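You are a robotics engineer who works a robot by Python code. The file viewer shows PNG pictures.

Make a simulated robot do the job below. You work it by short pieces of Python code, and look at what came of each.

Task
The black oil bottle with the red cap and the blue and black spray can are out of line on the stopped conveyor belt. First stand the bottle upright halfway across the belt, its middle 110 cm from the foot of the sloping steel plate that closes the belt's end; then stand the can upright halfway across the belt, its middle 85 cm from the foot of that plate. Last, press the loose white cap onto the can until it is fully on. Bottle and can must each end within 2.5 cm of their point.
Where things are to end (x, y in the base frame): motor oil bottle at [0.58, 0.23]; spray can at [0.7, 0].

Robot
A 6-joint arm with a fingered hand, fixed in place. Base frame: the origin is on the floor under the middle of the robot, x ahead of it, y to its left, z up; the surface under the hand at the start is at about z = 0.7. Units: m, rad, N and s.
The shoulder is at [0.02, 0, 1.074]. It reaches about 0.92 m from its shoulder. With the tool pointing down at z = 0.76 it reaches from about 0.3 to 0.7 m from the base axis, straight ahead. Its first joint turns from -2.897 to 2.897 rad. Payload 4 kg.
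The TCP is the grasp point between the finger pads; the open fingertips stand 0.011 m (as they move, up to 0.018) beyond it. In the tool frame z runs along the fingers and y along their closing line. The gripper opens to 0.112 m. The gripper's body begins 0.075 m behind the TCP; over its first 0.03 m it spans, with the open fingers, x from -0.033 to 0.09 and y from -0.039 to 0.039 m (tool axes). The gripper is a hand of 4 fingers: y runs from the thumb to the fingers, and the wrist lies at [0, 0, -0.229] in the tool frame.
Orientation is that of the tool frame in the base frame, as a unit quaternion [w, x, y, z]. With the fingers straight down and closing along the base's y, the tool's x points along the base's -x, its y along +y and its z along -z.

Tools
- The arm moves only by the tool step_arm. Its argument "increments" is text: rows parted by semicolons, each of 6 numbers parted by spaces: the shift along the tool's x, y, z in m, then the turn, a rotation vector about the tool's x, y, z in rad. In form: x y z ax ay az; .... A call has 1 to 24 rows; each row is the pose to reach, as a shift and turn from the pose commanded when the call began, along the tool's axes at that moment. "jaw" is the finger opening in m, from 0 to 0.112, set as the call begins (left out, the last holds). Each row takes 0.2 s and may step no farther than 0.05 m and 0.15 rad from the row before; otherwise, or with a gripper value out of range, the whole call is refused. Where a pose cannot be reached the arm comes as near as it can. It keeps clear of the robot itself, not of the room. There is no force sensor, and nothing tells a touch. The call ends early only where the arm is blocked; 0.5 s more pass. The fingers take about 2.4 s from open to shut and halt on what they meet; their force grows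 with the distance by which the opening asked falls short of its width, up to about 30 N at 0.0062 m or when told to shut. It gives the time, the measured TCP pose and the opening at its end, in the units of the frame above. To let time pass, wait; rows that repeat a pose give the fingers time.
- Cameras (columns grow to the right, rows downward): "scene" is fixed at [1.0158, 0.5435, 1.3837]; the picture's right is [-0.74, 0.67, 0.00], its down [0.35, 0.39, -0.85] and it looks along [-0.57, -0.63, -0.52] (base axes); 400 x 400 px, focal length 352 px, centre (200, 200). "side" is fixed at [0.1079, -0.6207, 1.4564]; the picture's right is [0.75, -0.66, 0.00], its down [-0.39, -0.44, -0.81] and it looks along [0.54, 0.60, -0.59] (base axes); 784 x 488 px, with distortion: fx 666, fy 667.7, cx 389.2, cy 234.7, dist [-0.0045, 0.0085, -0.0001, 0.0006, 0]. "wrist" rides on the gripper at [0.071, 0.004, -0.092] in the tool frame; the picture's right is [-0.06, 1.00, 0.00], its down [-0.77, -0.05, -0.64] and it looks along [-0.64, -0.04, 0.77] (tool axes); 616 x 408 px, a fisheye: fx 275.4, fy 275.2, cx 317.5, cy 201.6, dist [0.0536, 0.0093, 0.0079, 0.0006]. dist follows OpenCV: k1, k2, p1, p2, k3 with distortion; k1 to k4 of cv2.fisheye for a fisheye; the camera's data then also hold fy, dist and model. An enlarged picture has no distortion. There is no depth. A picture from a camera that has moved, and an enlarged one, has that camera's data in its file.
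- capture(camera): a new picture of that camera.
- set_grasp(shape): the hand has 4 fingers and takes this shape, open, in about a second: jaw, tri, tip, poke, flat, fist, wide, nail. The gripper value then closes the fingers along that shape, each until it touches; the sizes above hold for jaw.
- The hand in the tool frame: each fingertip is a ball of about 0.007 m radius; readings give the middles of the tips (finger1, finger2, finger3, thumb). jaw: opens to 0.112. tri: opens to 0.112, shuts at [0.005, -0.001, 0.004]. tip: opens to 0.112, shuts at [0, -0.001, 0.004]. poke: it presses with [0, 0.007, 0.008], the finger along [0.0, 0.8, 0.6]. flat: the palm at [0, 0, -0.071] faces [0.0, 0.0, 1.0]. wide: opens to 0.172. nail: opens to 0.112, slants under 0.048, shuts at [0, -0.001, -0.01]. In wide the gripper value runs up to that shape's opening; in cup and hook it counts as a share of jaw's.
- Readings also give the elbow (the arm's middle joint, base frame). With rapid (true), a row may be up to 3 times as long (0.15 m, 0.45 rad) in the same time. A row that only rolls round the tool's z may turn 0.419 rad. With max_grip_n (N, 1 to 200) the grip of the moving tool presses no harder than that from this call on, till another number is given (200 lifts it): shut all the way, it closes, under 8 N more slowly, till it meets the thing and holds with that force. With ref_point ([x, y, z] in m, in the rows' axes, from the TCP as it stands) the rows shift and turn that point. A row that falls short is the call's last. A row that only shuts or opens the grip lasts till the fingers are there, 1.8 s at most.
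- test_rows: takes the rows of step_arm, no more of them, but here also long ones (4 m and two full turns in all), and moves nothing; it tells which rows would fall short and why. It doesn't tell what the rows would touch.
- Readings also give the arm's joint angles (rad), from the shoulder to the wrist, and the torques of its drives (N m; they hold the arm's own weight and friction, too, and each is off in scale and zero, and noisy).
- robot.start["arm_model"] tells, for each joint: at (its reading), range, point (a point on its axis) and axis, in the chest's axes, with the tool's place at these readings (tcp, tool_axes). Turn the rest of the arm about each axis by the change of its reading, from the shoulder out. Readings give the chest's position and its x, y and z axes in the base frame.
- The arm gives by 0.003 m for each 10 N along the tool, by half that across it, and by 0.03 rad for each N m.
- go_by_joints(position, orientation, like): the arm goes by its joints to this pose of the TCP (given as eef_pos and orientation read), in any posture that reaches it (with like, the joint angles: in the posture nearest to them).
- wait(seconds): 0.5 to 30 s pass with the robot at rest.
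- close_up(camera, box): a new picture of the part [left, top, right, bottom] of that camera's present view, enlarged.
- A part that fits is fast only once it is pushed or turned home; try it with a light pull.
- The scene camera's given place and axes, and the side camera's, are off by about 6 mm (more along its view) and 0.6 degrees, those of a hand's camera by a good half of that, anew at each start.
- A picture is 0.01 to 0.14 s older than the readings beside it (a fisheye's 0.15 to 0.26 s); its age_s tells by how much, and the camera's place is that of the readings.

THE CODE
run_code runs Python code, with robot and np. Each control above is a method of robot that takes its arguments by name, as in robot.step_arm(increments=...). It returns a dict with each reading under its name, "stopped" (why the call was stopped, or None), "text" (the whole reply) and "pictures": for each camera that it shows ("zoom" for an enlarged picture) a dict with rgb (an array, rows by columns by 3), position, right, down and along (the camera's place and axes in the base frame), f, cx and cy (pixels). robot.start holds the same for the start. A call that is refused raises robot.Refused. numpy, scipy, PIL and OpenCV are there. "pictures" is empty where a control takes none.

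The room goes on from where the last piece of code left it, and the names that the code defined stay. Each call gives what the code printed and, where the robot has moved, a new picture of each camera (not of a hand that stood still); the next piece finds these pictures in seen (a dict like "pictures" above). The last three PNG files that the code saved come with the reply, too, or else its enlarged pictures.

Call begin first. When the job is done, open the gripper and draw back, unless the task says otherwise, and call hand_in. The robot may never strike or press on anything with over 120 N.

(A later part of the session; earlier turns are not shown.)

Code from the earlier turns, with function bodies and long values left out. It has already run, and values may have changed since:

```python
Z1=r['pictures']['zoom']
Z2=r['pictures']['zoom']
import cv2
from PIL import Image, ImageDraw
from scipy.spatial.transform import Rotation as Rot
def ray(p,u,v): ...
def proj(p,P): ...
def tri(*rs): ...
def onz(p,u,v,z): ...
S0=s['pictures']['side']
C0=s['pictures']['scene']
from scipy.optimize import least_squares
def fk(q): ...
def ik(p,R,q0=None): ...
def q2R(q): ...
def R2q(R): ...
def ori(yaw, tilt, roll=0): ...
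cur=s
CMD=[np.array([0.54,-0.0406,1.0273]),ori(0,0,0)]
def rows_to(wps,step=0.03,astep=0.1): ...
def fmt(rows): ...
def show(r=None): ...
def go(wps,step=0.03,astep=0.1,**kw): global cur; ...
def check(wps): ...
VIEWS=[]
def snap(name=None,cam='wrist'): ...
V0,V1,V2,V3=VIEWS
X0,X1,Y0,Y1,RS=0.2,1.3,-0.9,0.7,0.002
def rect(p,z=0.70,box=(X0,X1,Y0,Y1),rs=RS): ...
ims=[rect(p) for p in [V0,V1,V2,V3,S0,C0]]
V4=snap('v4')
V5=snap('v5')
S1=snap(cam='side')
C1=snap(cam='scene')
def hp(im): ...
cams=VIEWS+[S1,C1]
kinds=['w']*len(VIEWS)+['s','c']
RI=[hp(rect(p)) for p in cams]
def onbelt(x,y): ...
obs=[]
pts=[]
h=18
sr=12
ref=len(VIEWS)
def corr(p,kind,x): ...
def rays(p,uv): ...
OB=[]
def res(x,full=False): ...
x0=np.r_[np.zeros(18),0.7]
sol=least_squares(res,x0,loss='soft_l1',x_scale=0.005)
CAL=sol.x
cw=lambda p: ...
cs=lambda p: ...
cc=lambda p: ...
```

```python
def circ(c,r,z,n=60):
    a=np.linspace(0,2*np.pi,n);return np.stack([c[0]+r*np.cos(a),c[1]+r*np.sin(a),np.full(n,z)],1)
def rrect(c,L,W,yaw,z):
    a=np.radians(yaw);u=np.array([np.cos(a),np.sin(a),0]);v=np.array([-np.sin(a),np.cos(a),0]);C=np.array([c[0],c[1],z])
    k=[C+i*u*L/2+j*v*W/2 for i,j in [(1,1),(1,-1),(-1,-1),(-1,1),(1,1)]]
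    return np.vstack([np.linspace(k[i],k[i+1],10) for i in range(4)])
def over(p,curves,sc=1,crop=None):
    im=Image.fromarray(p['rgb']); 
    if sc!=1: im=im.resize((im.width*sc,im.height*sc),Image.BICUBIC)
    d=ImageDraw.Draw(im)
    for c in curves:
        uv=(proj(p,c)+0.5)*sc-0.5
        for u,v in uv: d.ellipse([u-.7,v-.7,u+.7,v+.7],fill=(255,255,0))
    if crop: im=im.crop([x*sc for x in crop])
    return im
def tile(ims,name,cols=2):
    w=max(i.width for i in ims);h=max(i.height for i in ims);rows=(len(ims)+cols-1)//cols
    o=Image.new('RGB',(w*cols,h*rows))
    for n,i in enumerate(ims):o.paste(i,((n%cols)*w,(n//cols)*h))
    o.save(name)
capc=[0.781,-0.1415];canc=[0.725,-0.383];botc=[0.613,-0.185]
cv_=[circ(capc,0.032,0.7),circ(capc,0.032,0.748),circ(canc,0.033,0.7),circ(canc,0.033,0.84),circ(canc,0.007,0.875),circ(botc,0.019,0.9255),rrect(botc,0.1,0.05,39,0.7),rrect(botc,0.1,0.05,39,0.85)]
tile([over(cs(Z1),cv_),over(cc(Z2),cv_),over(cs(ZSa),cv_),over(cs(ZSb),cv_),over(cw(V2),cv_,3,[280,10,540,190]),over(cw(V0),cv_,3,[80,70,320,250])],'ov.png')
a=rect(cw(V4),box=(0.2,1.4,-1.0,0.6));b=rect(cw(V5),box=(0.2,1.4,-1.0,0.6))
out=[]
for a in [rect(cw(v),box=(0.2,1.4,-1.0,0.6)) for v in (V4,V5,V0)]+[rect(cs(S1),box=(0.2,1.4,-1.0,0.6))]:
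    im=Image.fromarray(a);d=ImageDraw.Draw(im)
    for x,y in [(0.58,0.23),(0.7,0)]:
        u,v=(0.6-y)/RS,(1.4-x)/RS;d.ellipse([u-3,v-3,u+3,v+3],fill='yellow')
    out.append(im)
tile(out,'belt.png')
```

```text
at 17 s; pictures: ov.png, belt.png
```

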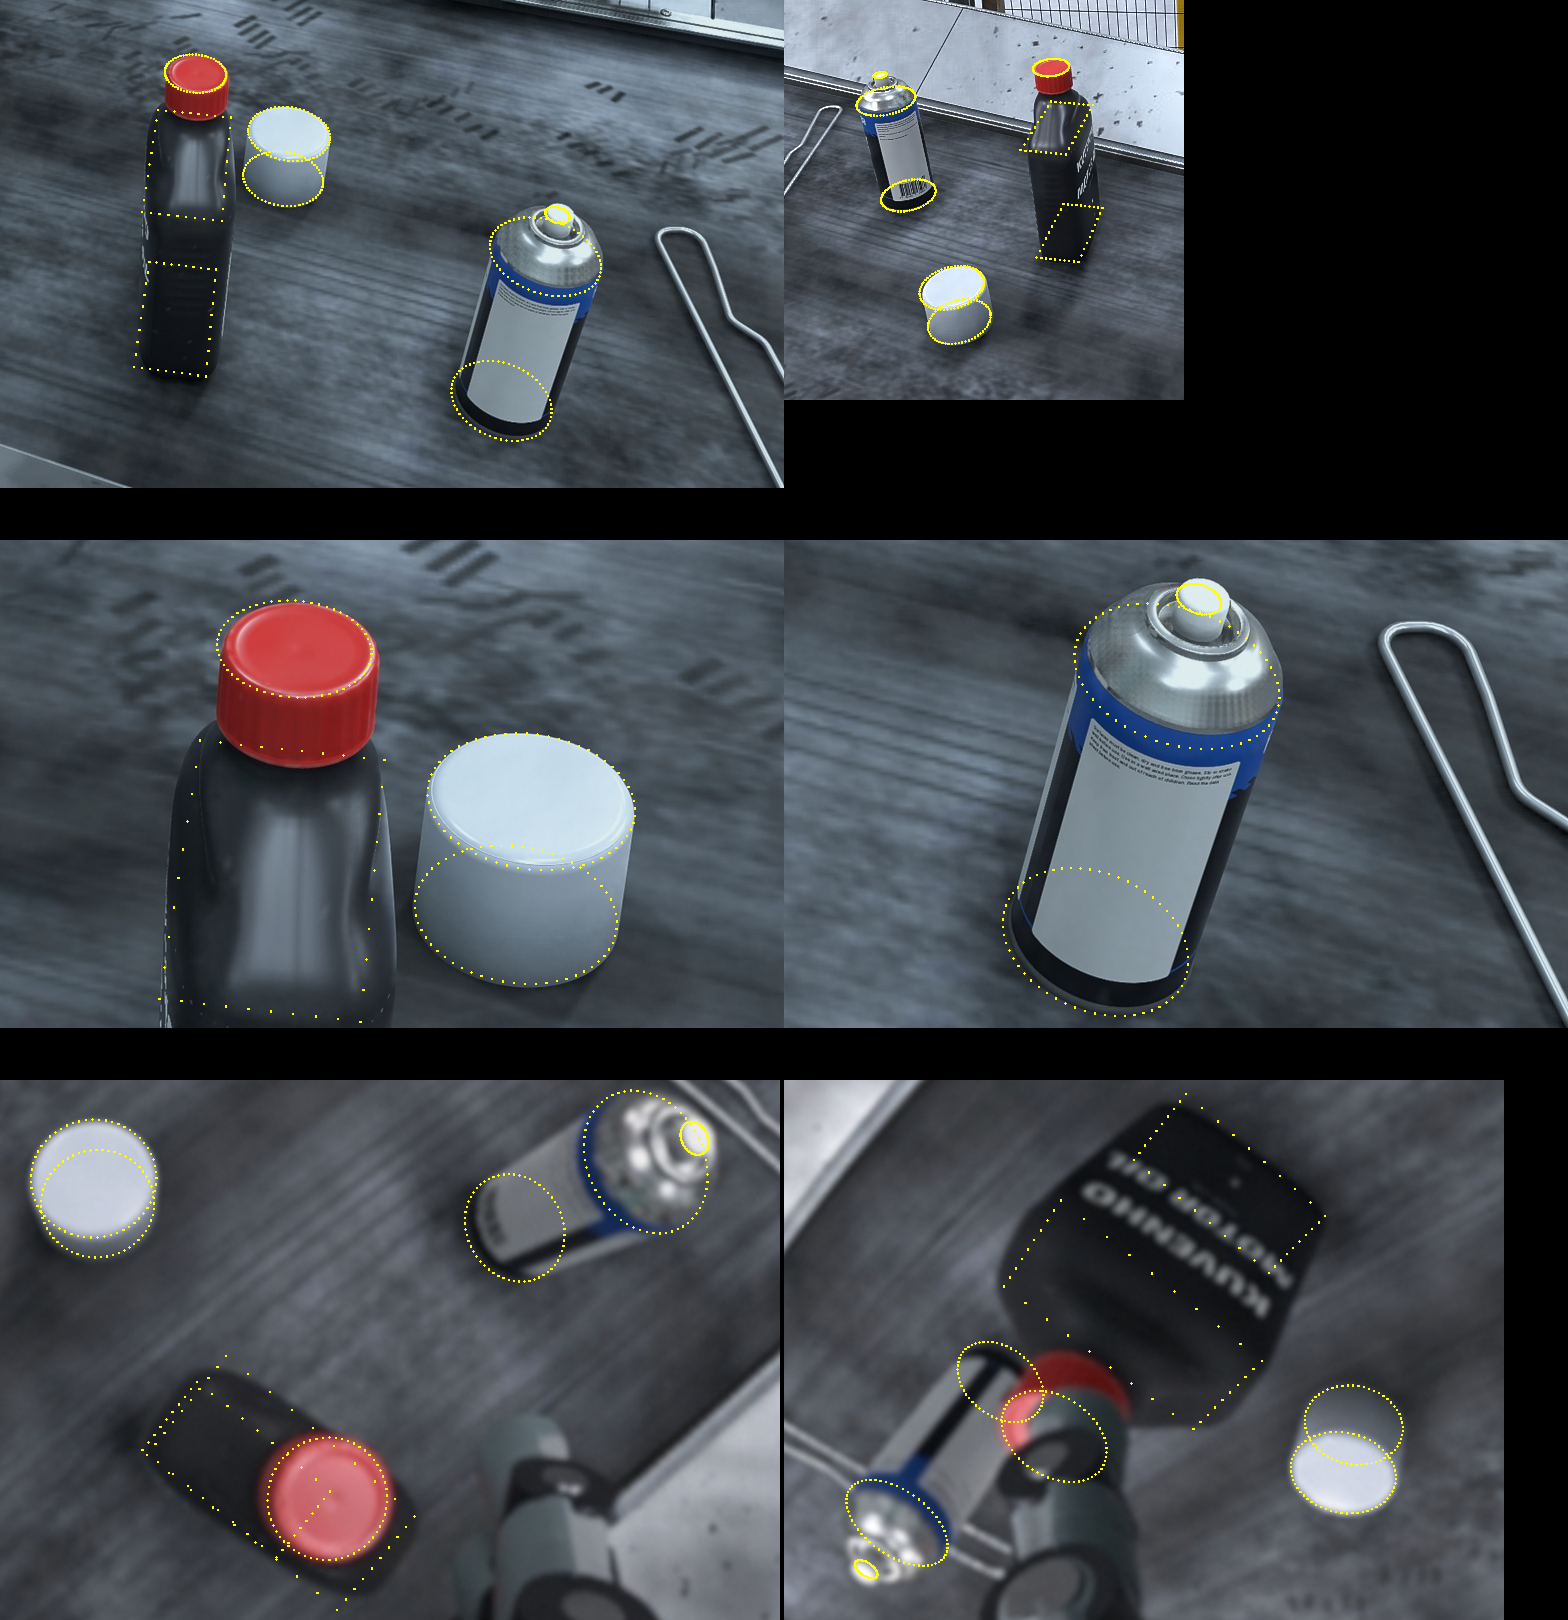

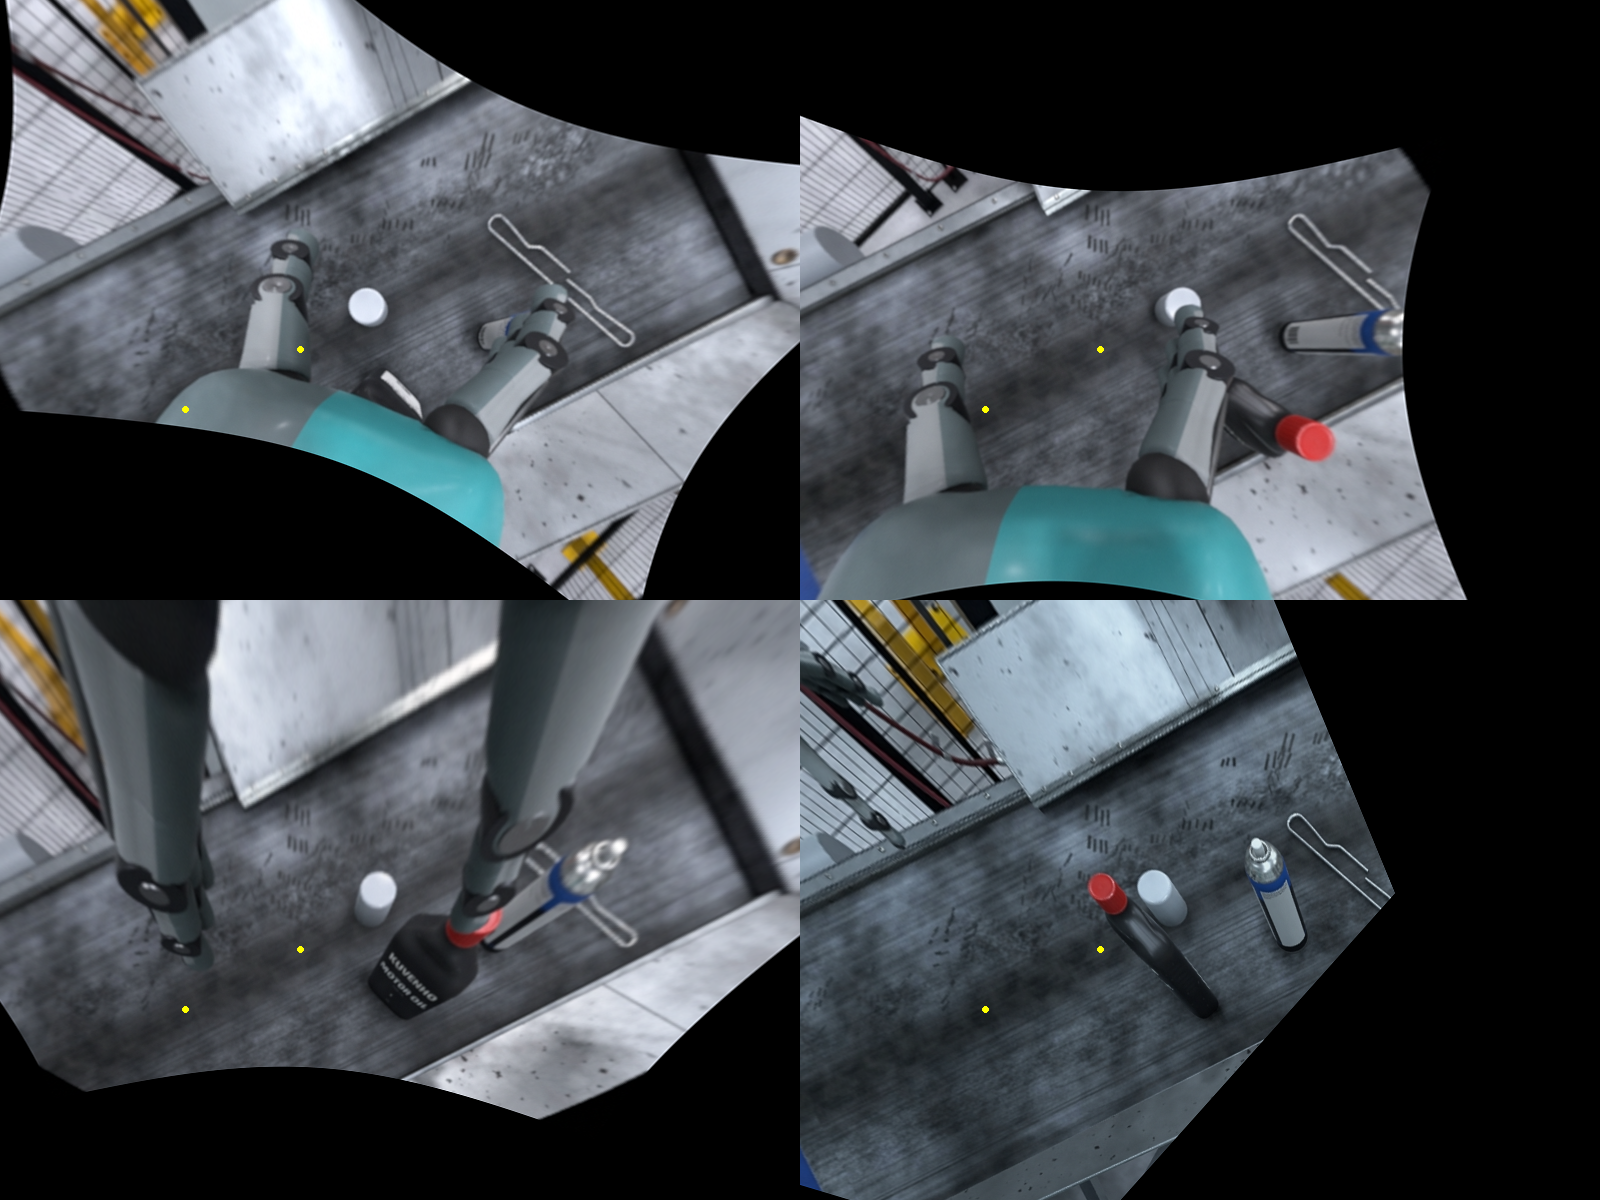

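```python
def plane(p,a,b):
    o,d1=ray(p,*a);_,d2=ray(p,*b);n=np.cross(d1,d2);return o,n/np.linalg.norm(n)
o,n=plane(cc(C0),(100,165),(350,216))
for uv in [(40,12),(150,160),(250,255)]:
    a,d=ray(cw(V1),*uv);print('skirt top',a+d*((o-a)@n)/(d@n))
Rb=ori(40,65,180);Pb=np.array([0.614,-0.187,0.83])-0.004*np.array([np.cos(np.radians(40)),np.sin(np.radians(40)),0])
pre=Pb-0.12*Rb[:,2]
Rb2=ori(30,65,180)
wp=[([0.58,-0.15,1.06],ori(15,45,180)),([pre[0],pre[1],1.04],Rb),(pre,Rb),(Pb,Rb),(Pb+[0,0,0.06],Rb),([0.58,0.224,0.89],Rb2),([0.58,0.224,0.83],Rb2)]
check(wp)
```

```text
skirt top [0.1802 0.0498 0.7997]
skirt top [ 0.2567 -0.2374  0.7681]
skirt top [ 0.3953 -0.489   0.7794]
[ 0.6467 -0.025   1.0267] [ 0.1   0.68  0.    1.38 -0.15  0.76  0.23] 0.0
[ 0.6333 -0.05    1.0333] [ 0.19  0.63  0.    1.5  -0.26  0.64  0.42] 0.0
[ 0.62  -0.075  1.04 ] [ 0.28  0.58  0.    1.6  -0.35  0.52  0.59] 0.0
[ 0.6067 -0.1     1.0467] [ 0.37  0.54  0.    1.7  -0.43  0.39  0.75] 0.0
[ 0.5933 -0.125   1.0533] [ 0.46  0.51  0.    1.79 -0.49  0.27  0.89] 0.0
[ 0.58 -0.15  1.06] [ 0.53  0.48  0.    1.88 -0.54  0.15  1.03] 0.0
[ 0.5625 -0.1865  1.0533] [ 0.72  0.58  0.    1.84 -0.81  0.17  0.83] 0.0
[ 0.5451 -0.223   1.0467] [ 0.88  0.72  0.    1.72 -1.06  0.26  0.69] 0.0
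[ 0.5276 -0.2595  1.04  ] [ 0.99  0.89  0.    1.5  -1.31  0.37  0.68] 0.0
[ 0.5276 -0.2595  0.9869] [ 0.99  0.98  0.    1.53 -1.27  0.34  0.56] 0.0
[ 0.5276 -0.2595  0.9338] [ 0.99  1.08  0.    1.53 -1.24  0.31  0.46] 0.0
[ 0.5276 -0.2595  0.8807] [ 0.98  1.19  0.    1.49 -1.22  0.28  0.39] 0.0
[ 0.5693 -0.2245  0.8554] [ 0.88  1.24  0.    1.45 -1.18  0.19  0.41] 0.0
[ 0.6109 -0.1896  0.83  ] [ 0.77  1.31  0.    1.36 -1.14  0.11  0.47] 0.0
[ 0.6109 -0.1896  0.89  ] [ 0.77  1.18  0.    1.44 -1.14  0.14  0.52] 0.0
[ 0.6065 -0.1305  0.89  ] [ 0.69  1.11  0.    1.67 -1.09 -0.02  0.42] 0.0
[ 0.6021 -0.0714  0.89  ] [ 0.59  1.06  0.    1.84 -1.06 -0.19  0.36] 0.0
[ 0.5977 -0.0123  0.89  ] [ 0.47  1.03  0.    1.98 -1.04 -0.36  0.34] 0.0
[0.5933 0.0468 0.89  ] [ 0.34  1.01  0.    2.07 -1.01 -0.54  0.36] 0.0
[0.5888 0.1058 0.89  ] [ 0.18  1.    0.    2.13 -0.96 -0.71  0.45] 0.0
[0.5844 0.1649 0.89  ] [-0.    0.97  0.    2.14 -0.82 -0.87  0.64] 0.0
[0.58  0.224 0.89 ] [-0.21  0.94  0.    2.12 -0.52 -0.97  1.  ] 0.0
[0.58  0.224 0.83 ] [-0.19  1.11  0.    2.05 -0.63 -1.05  0.86] 0.0
at 17 s; pictures: none, as the robot has not moved
```

```python
print(robot.test_rows(increments=fmt([(np.array(p,float),R) for p,R in wp]))['text'])
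go(wp[:3],astep=0.12)
```

```text
every row is in reach
fingertips at the last pose, as now bent (base frame): [[0.622, 0.177, 0.846], [0.615, 0.173, 0.829], [0.608, 0.169, 0.812], [0.55, 0.281, 0.83]]
t 22.5 pos [ 0.5269 -0.2605  0.8788] err [-0.0007 -0.001  -0.0019] rot err [-0.0035 -0.0009 -0.0012] w 0.1119 stopped None
 q [0.983, 1.19, 0.0, 1.492, -1.213, 0.279, 0.382] tq [-0.88, -23.99, -0.27, -3.27, -1.03, -0.27, 0.2]
at 22 s; pictures: scene, wrist, side
```

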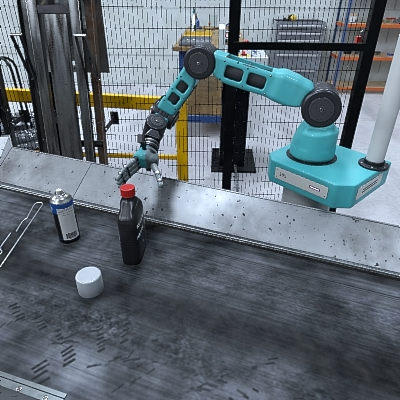

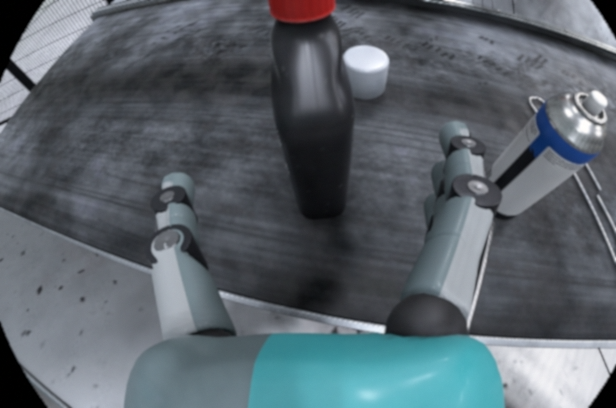

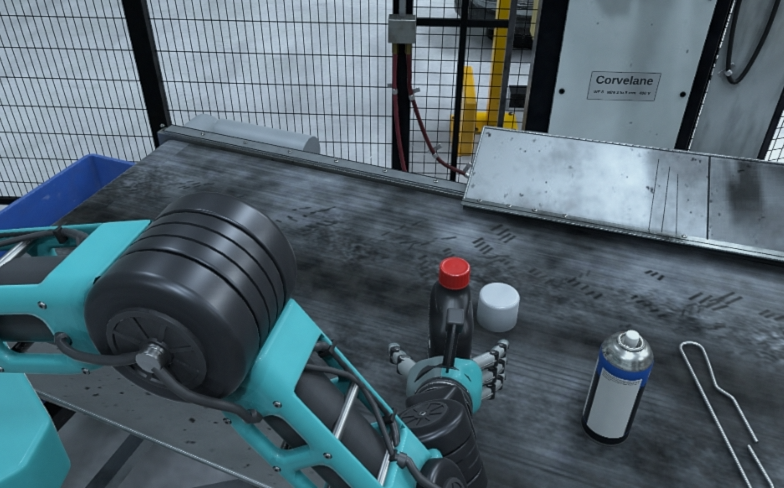

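```python
V=snap()
botc=[0.614,-0.187]
cv_=[circ(botc,0.019,0.9255),circ(botc,0.019,0.902),rrect(botc,0.1,0.05,40,0.7),rrect(botc,0.1,0.05,40,0.83),np.linspace([*botc,0.7],[*botc,0.93],30)]
tile([over(cw(V),cv_,3,[200,0,440,240]),over(cw(V2),cv_,4,[300,80,440,200])],'ov.png')
go([(Pb-0.04*Rb[:,2],Rb)],step=0.015)
```

```text
t 24.0 pos [ 0.5847 -0.2128  0.8481] err [0.0015 0.0001 0.0012] rot err [-0.0035  0.0009  0.0017] w 0.1119 stopped None
 q [0.84, 1.264, 0.0, 1.419, -1.159, 0.162, 0.429] tq [-0.72, -23.93, -0.25, -3.29, -1.01, -0.41, 0.09]
at 24 s; pictures: scene, wrist, side, ov.png
```

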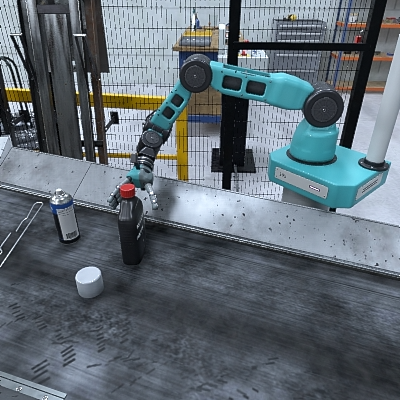

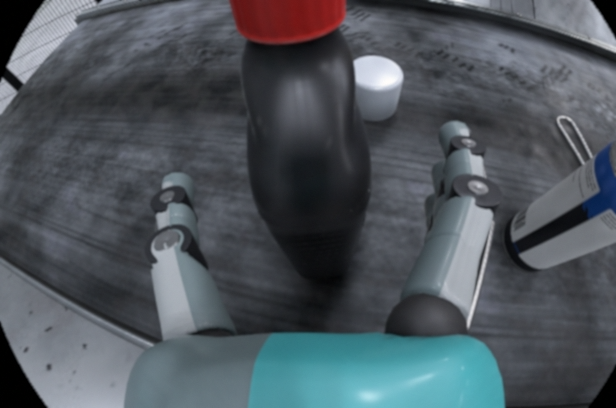

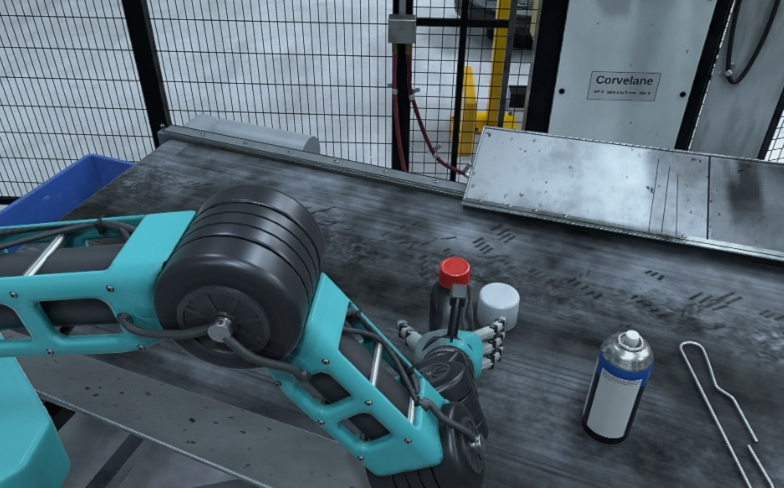

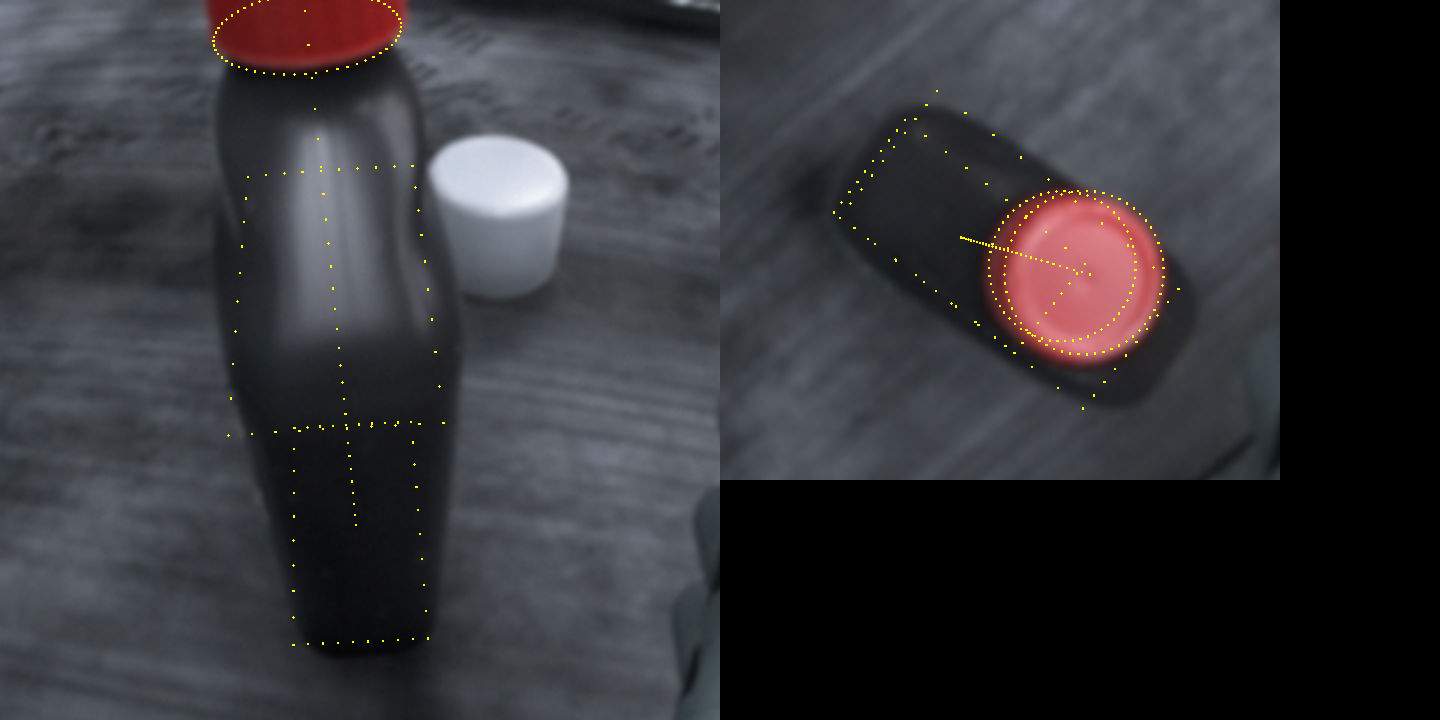

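```python
Rb=ori(42,65,180);Pb=np.array([0.614,-0.187,0.828])-0.005*np.array([np.cos(np.radians(42)),np.sin(np.radians(42)),0])
go([(Pb,Rb)],step=0.01)
snap('pre')
hold=lambda n:[(CMD[0].copy(),CMD[1].copy())]*n
go(hold(6),jaw=0.066)
go(hold(8),jaw=0.0,max_grip_n=30)
print(cur['fingertips'])
```

```text
t 25.3 pos [ 0.6095 -0.1913  0.8288] err [-0.0008 -0.001   0.0008] rot err [-0.0032  0.0006  0.0021] w 0.1119 stopped None
 q [0.775, 1.328, 0.0, 1.311, -1.154, 0.157, 0.482] tq [-0.8, -24.1, -0.45, -4.0, -1.03, -0.44, 0.17]
t 27.8 pos [ 0.6094 -0.1916  0.8288] err [-0.0009 -0.0013  0.0008] rot err [-0.0038  0.0004 -0.0005] w 0.0652 stopped None
 q [0.777, 1.328, 0.0, 1.311, -1.154, 0.155, 0.482] tq [-0.67, -24.68, -0.44, -3.6, -1.06, -0.42, 0.16]
t 30.6 pos [ 0.6095 -0.1914  0.8286] err [-0.0008 -0.0011  0.0006] rot err [-0.0054 -0.0002 -0.0015] w 0.0505 stopped None
 q [0.775, 1.328, 0.0, 1.312, -1.154, 0.155, 0.48] tq [-0.07, -25.0, -0.11, -4.03, -1.12, -0.52, 0.21]
[[0.0191, 0.0303, 0.005], [-0.0001, 0.0314, 0.0036], [-0.0192, 0.0311, 0.0041], [-0.0002, -0.0349, 0.002]]
at 31 s; pictures: scene, wrist, side, pre.png
```

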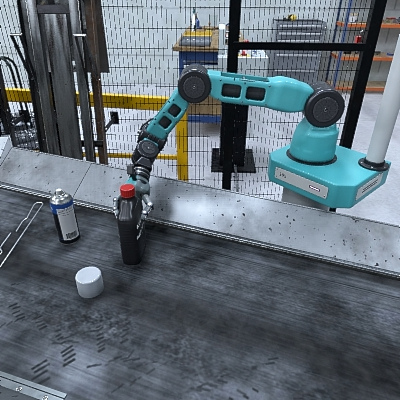

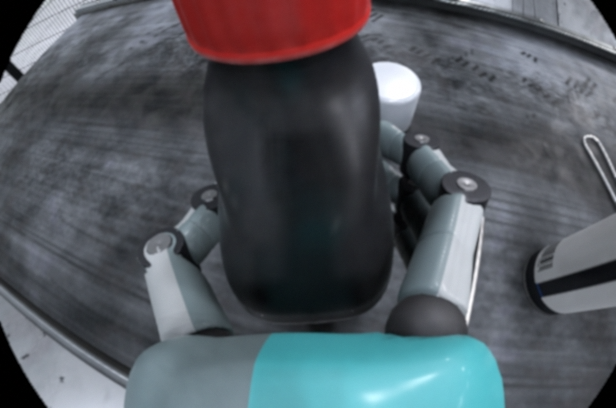

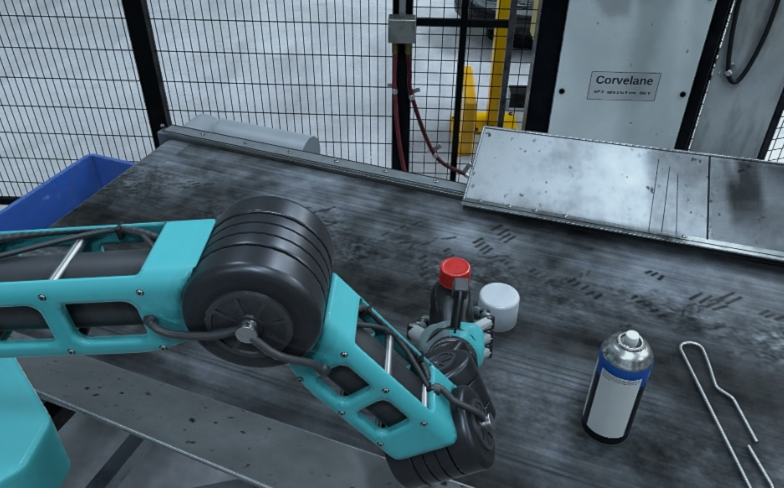

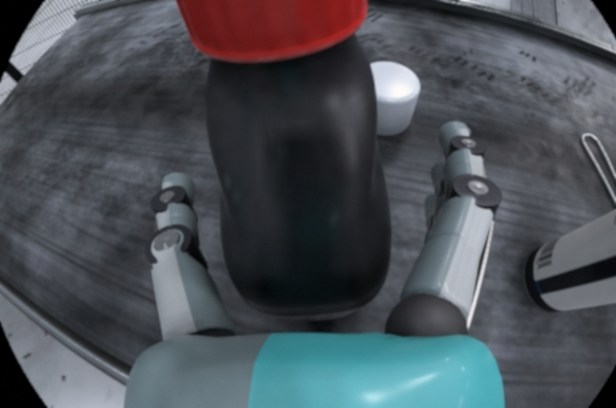

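```python
go([(Pb+[0,0,0.02],Rb)],step=0.005)
print(cur['fingertips'])
r=robot.close_up(camera='scene',box=[80,165,190,275])
```

```text
t 32.0 pos [ 0.6108 -0.19    0.849 ] err [0.0005 0.0003 0.001 ] rot err [-0.0038  0.0022  0.0025] w 0.0505 stopped None
 q [0.775, 1.279, 0.0, 1.346, -1.154, 0.161, 0.494] tq [-0.66, -29.13, -0.26, -4.94, -2.98, -1.29, 0.17]
[[0.0191, 0.0303, 0.005], [-0.0001, 0.0314, 0.0036], [-0.0192, 0.0311, 0.0041], [-0.0002, -0.0349, 0.002]]
at 32 s; pictures: scene, wrist, side, 042_zoom.png
```

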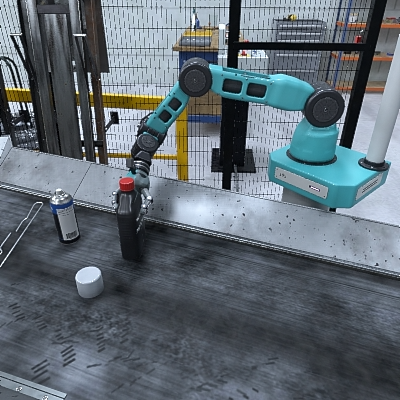

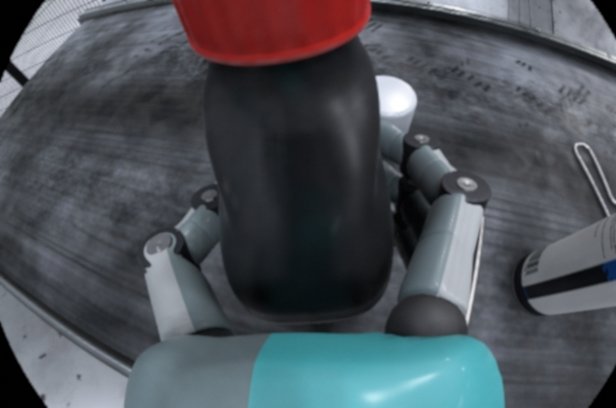

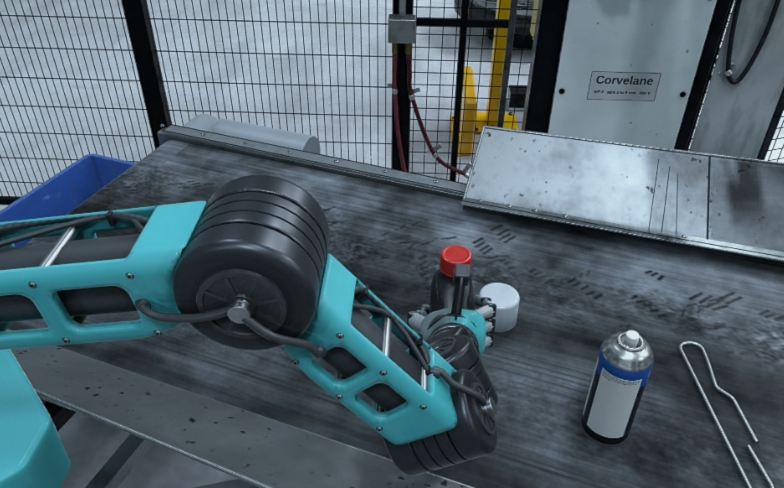

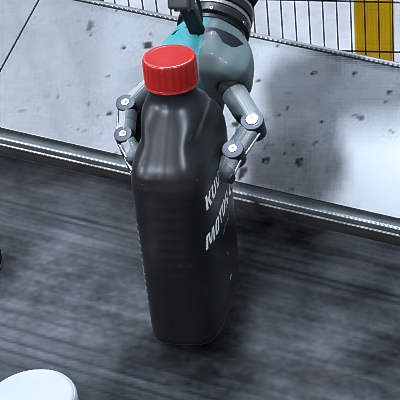

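```python
yb=28
Rb2=ori(yb,65,180);Tb=np.array([0.582,0.227,0.828])-0.005*np.array([np.cos(np.radians(yb)),np.sin(np.radians(yb)),0])
wp=[(Pb+[0,0,0.06],Rb),(Tb+[0,0,0.06],Rb2),(Tb+[0,0,0.015],Rb2)]
print(robot.test_rows(increments=fmt(wp))['text'])
go(wp[:2],step=0.02,astep=0.05)
go(wp[2:],step=0.01)
```

```text
every row is in reach
fingertips at the last pose, as now bent (base frame): [[0.602, 0.203, 0.859], [0.595, 0.199, 0.842], [0.588, 0.196, 0.825], [0.563, 0.257, 0.843]]
t 37.0 pos [0.5784 0.2257 0.8889] err [0.0008 0.001  0.0009] rot err [ 0.0024  0.0019 -0.0008] w 0.0503 stopped None
 q [-0.253, 0.929, 0.0, 2.131, -0.405, -1.005, 1.124] tq [-1.07, -25.51, -0.22, -4.79, -0.86, -2.23, 0.24]
t 38.4 pos [0.5772 0.2229 0.8442] err [-0.0004 -0.0018  0.0012] rot err [ 0.0008  0.0015 -0.0019] w 0.0503 stopped None
 q [-0.232, 1.056, 0.0, 2.086, -0.497, -1.068, 1.018] tq [-0.18, -25.88, -0.24, -3.99, -1.12, -2.12, 0.14]
at 38 s; pictures: scene, wrist, side
```

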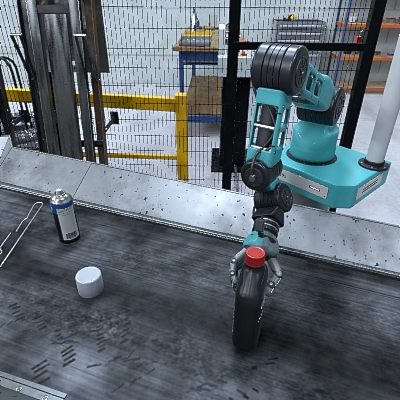

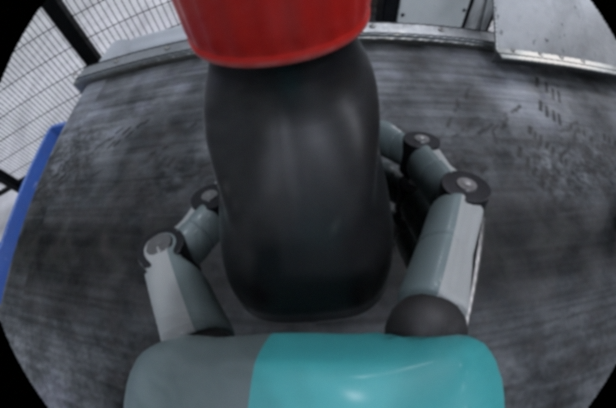

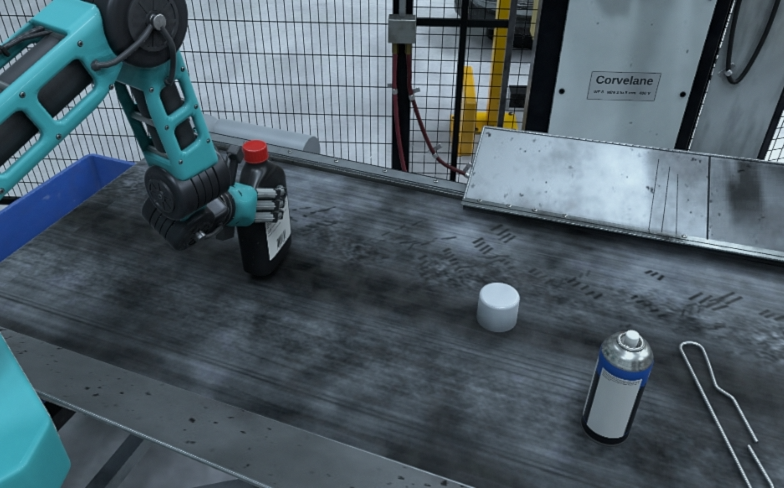

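```python
for dz in [0.006,0.002,0.0,-0.002]:
    go([(Tb+[0,0,dz],Rb2)],step=0.003)
r=robot.close_up(camera='scene',box=[190,235,310,355])
```

```text
t 39.2 pos [0.5782 0.2247 0.835 ] err [0.0006 0.     0.001 ] rot err [-0.0002  0.0013 -0.0002] w 0.0503 stopped None
 q [-0.236, 1.082, 0.0, 2.072, -0.501, -1.079, 1.014] tq [-1.0, -26.11, 0.06, -3.99, -1.05, -2.21, 0.18]
t 39.9 pos [0.5783 0.2253 0.8306] err [0.0007 0.0006 0.0006] rot err [-0.0002  0.0013 -0.0002] w 0.0503 stopped None
 q [-0.232, 1.093, 0.0, 2.066, -0.51, -1.082, 1.002] tq [-0.39, -25.79, -0.07, -3.77, -1.18, -2.21, 0.12]
t 40.6 pos [0.5783 0.2256 0.8297] err [0.0007 0.0009 0.0017] rot err [ 0.0015 -0.0012 -0.0017] w 0.0503 stopped None
 q [-0.234, 1.096, 0.0, 2.065, -0.513, -1.087, 0.998] tq [-0.91, -24.67, -0.1, -2.5, -0.92, -1.54, 0.21]
t 40.9 pos [0.5778 0.2256 0.8286] err [0.0002 0.0009 0.0026] rot err [-0.0002 -0.0016 -0.0028] w 0.0503 stopped None
 q [-0.234, 1.1, 0.0, 2.061, -0.511, -1.087, 1.0] tq [-0.51, -21.16, -0.5, -1.72, -0.43, -0.82, 0.2]
at 41 s; pictures: scene, wrist, side, 052_zoom.png
```

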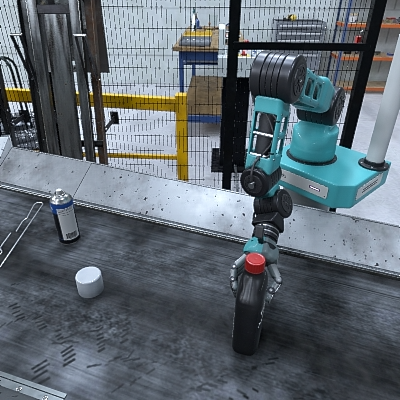

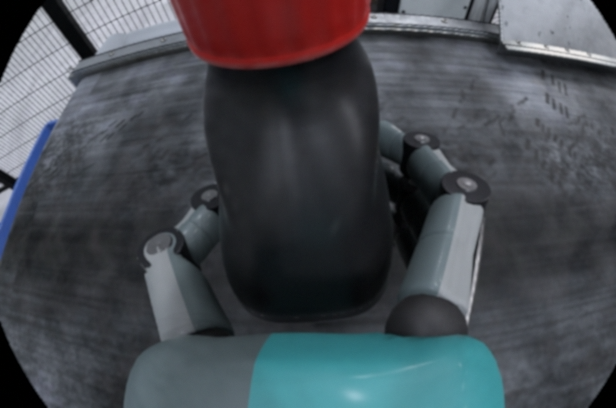

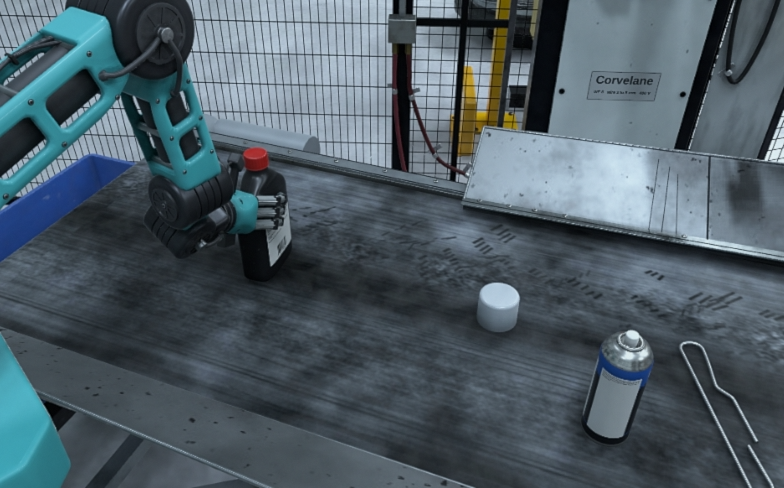

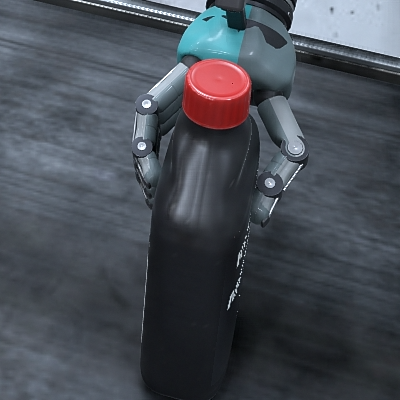

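```python
go(hold(5),jaw=0.062)
go(hold(7),jaw=0.112)
back=Tb-0.11*Rb2[:,2]
wp=[(back,Rb2),(back+[0,0,0.13],Rb2)]
print(robot.test_rows(increments=fmt(wp))['text'])
go(wp,step=0.02)
```

```text
t 42.9 pos [0.5773 0.2254 0.8271] err [-0.0003  0.0007  0.0011] rot err [ 0.0008  0.0015 -0.0019] w 0.0614 stopped None
 q [-0.234, 1.105, 0.0, 2.061, -0.517, -1.089, 0.997] tq [-0.44, -21.28, -0.03, -1.91, -0.35, -0.63, 0.18]
t 45.5 pos [0.5773 0.2254 0.8271] err [-0.0003  0.0007  0.0011] rot err [ 0.0008  0.0015 -0.0019] w 0.112 stopped None
 q [-0.234, 1.105, 0.0, 2.061, -0.517, -1.089, 0.997] tq [-0.59, -20.88, -0.14, -1.54, -0.36, -0.65, 0.16]
would fall short: row 1 (row 1: joint 4 at its end (1 is at the shoulder); short by 0.023 m and 0.0 rad; another posture of the arm reaches the last pose)
fingertips at the last pose, as now bent (base frame): [[0.53, 0.128, 1.02], [0.522, 0.124, 1.004], [0.515, 0.121, 0.986], [0.462, 0.236, 1.004]]
t 47.2 pos [0.5064 0.1868 0.8678] err [ 0.0168  0.009  -0.1367] rot err [-0.0038  0.0061 -0.0042] w 0.112 stopped None
 q [-0.042, 1.161, 0.0, 2.41, -1.44, -1.169, -0.059] tq [-1.19, -18.5, -0.28, 0.49, -0.87, -0.01, 0.05]
at 47 s; pictures: scene, wrist, side
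```

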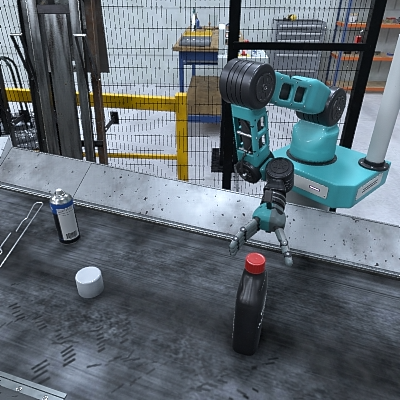

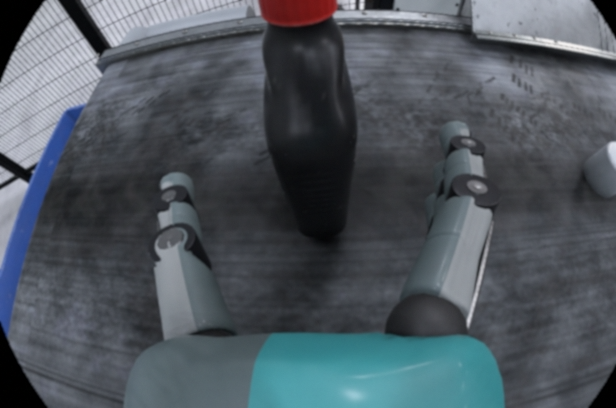

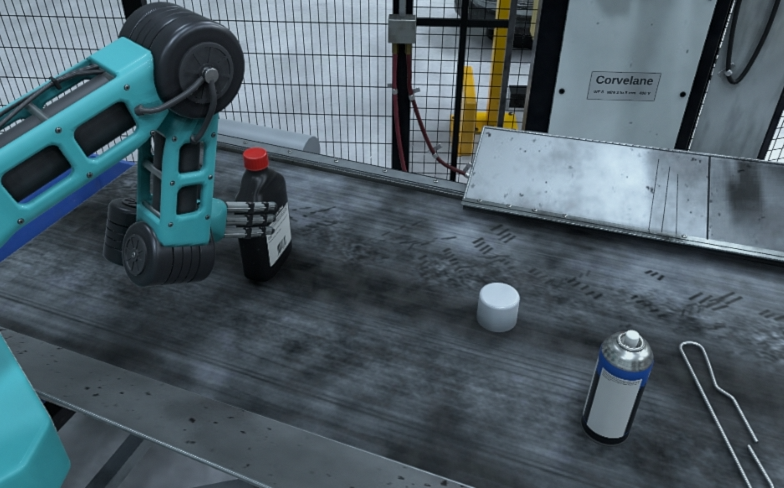

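```python
print(cur['text'])
print(robot.test_rows(increments='0 0 0 0 0 0'))
p=np.array(cur['eef_pos']);R=q2R(cur['orientation'])
print([p+R@np.array(t) for t in cur['fingertips']])
CMD[0],CMD[1]=p,R
wp=[(p+[0,0,0.06],ori(24,55,180)),(p+[0.01,-0.03,0.16],ori(15,45,180)),([0.60,-0.05,1.03],ori(-5,50,180))]
check(wp)
print(robot.test_rows(increments=fmt([(np.array(a),b) for a,b in wp]))['text'])
```

```text
t: 47.2
eef_pos: [0.5064, 0.1868, 0.8678]
orientation: [-0.128, 0.821, 0.203, 0.519]
width: 0.112
shape: jaw
fingertips: [[0.02, 0.0636, 0.0051], [-0.0004, 0.0627, 0.0044], [-0.0185, 0.0633, 0.0043], [-0.0003, -0.0643, 0.0032]]
joint angles: [-0.042, 1.161, 0.0, 2.41, -1.44, -1.169, -0.059]
joint torques: [-1.19, -18.5, -0.28, 0.49, -0.87, -0.01, 0.05]
elbow: [0.3919, 0.0133, 1.1959]
out of reach, approached as far as the arm can: row 6 (row 6: joint 4 at its end (1 is at the shoulder); short by 0.02 m and 0.0 rad)
joints allow a turn about the tool's z of: [2.967, -2.967]
chest position: [0.0007, 0.0, 1.0744]
chest axes: [[1.0, 0.0, 0.0001], [0.0, 1.0, 0.0], [-0.0001, 0.0, 1.0]]
{'stopped': None, 'text': 'every row is in reach\nfingertips at the last pose, as now bent (base frame): [[0.547, 0.138, 0.883], [0.539, 0.134, 0.867], [0.531, 0.13, 0.849], [0.478, 0.245, 0.867]]', 'every row is in reach': '', 'fingertips at the last pose, as now bent (base frame)': [[0.547, 0.138, 0.883], [0.539, 0.134, 0.867], [0.531, 0.13, 0.849], [0.478, 0.245, 0.867]], 'pictures': {}}
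[array([0.5477, 0.1367, 0.8837]), array([0.539 , 0.1331, 0.8656]), array([0.5323, 0.1289, 0.8493]), array([0.4789, 0.245 , 0.8661])]
[0.5064 0.1868 0.9278] [-0.08  1.02  0.    2.55 -1.47 -1.28 -0.04] 0.038
[0.5114 0.1718 0.9778] [-0.07  0.95  0.    2.57 -1.47 -1.32  0.01] 0.0672
[0.5164 0.1568 1.0278] [-0.06  0.87  0.    2.57 -1.47 -1.35  0.05] 0.1011
[0.5373 0.1051 1.0284] [ 0.06  0.87  0.    2.57 -1.47 -1.33  0.04] 0.0976
[0.5582 0.0534 1.0289] [ 0.16  0.86  0.    2.57 -1.47 -1.32  0.03] 0.0958
[0.5791 0.0017 1.0294] [ 0.26  0.85  0.    2.56 -1.47 -1.31  0.03] 0.0979
[ 0.6  -0.05  1.03] [ 0.34  0.88  0.    2.49 -1.47 -1.31  0.05] 0.1036
every row is in reach
fingertips at the last pose, as now bent (base frame): [[0.612, -0.113, 1.042], [0.599, -0.112, 1.028], [0.586, -0.111, 1.013], [0.608, 0.015, 1.028]]
at 47 s; pictures: scene, wrist, side
```

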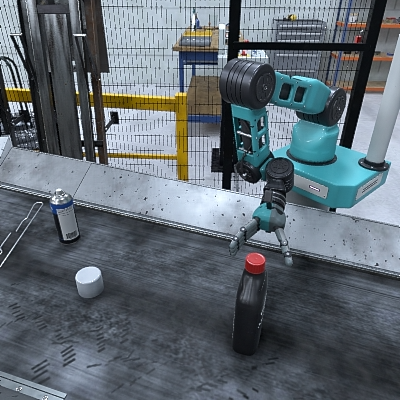

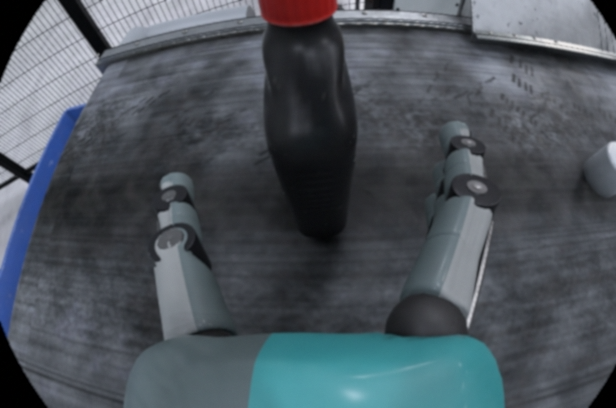

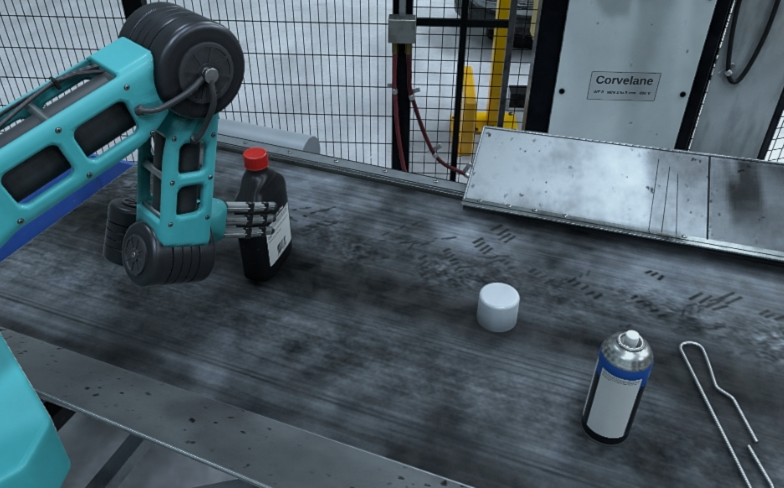

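```python
def go(wps,step=0.03,astep=0.1,**kw):
    global cur
    rows=rows_to(wps,step,astep)
    while rows:
        ch,rows=rows[:24],rows[24:]
        cur=robot.step_arm(increments=fmt(ch),**kw)
        if cur['stopped'] or 'out of reach' in cur['text'] or np.linalg.norm(np.array(cur['eef_pos'])-ch[-1][0])>0.03:
            print('STOPPED',cur['text']); CMD[0]=np.array(cur['eef_pos']);CMD[1]=q2R(cur['orientation']); show(); raise RuntimeError('stopped')
        CMD[0],CMD[1]=ch[-1]
    show(); return cur
q0=np.array(cur['joint angles'])
q1,e=ik(np.array([0.50,0.16,0.95]),ori(22,40,180),[-0.3,0.7,0,2,0,-0.5,1.5]);print(q1,e)
JP=[]
for t in np.linspace(0,1,13):
    a,b,_=fk(q0+(q1-q0)*t);JP.append((a,b))
    tips=[a+b@np.array(k) for k in cur['fingertips']+[[0.09,0,-0.075]]]
    Rz=Rot.from_euler('z',-28,degrees=True).as_matrix()
    print(a,[(Rz@(k-[0.582,0.227,0])).round(3) for k in (tips[0],tips[3],tips[4])])
print(robot.test_rows(increments=fmt(JP[1:]))['text'])
```

```text
[-0.2819  0.5067  0.      2.288  -0.0697 -0.348   1.4688] 9.145127504384406e-14
[0.5075 0.1863 0.8685] [array([-0.072, -0.065,  0.884]), array([-0.082,  0.063,  0.867]), array([-0.114, -0.001,  0.982])]
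[0.5027 0.2061 0.8788] [array([-0.062, -0.044,  0.893]), array([-0.082,  0.083,  0.879]), array([-0.11 ,  0.014,  0.992])]
[0.4967 0.2222 0.8863] [array([-0.056, -0.026,  0.9  ]), array([-0.083,  0.1  ,  0.887]), array([-0.106,  0.027,  1.   ])]
[0.4905 0.2343 0.8914] [array([-0.052, -0.011,  0.903]), array([-0.087,  0.113,  0.893]), array([-0.103,  0.038,  1.005])]
[0.4849 0.2419 0.8947] [array([-0.051, -0.001,  0.905]), array([-0.091,  0.122,  0.897]), array([-0.1  ,  0.046,  1.009])]
[0.4805 0.2451 0.8969] [array([-0.051,  0.005,  0.906]), array([-0.095,  0.126,  0.9  ]), array([-0.096,  0.05 ,  1.012])]
[0.478  0.2439 0.8988] [array([-0.053,  0.005,  0.907]), array([-0.098,  0.126,  0.902]), array([-0.093,  0.051,  1.015])]
[0.4775 0.2384 0.9014] [array([-0.056,  0.   ,  0.909]), array([-0.1  ,  0.122,  0.905]), array([-0.09 ,  0.048,  1.018])]
[0.4791 0.229  0.9055] [array([-0.06 , -0.009,  0.912]), array([-0.101,  0.113,  0.908]), array([-0.086,  0.041,  1.022])]
[0.4827 0.216  0.9118] [array([-0.065, -0.024,  0.918]), array([-0.101,  0.101,  0.914]), array([-0.084,  0.03 ,  1.028])]
[0.4878 0.1999 0.921 ] [array([-0.072, -0.042,  0.928]), array([-0.1  ,  0.085,  0.922]), array([-0.082,  0.016,  1.037])]
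[0.4938 0.1811 0.9337] [array([-0.081, -0.063,  0.941]), array([-0.098,  0.065,  0.933]), array([-0.081, -0.002,  1.049])]
[0.5  0.16 0.95] [array([-0.092, -0.086,  0.959]), array([-0.095,  0.043,  0.947]), array([-0.083, -0.023,  1.065])]
every row is in reach
fingertips at the last pose, as now bent (base frame): [[0.54, 0.109, 0.959], [0.526, 0.103, 0.947], [0.512, 0.098, 0.935], [0.477, 0.22, 0.948]]
at 47 s; pictures: scene, wrist, side
```

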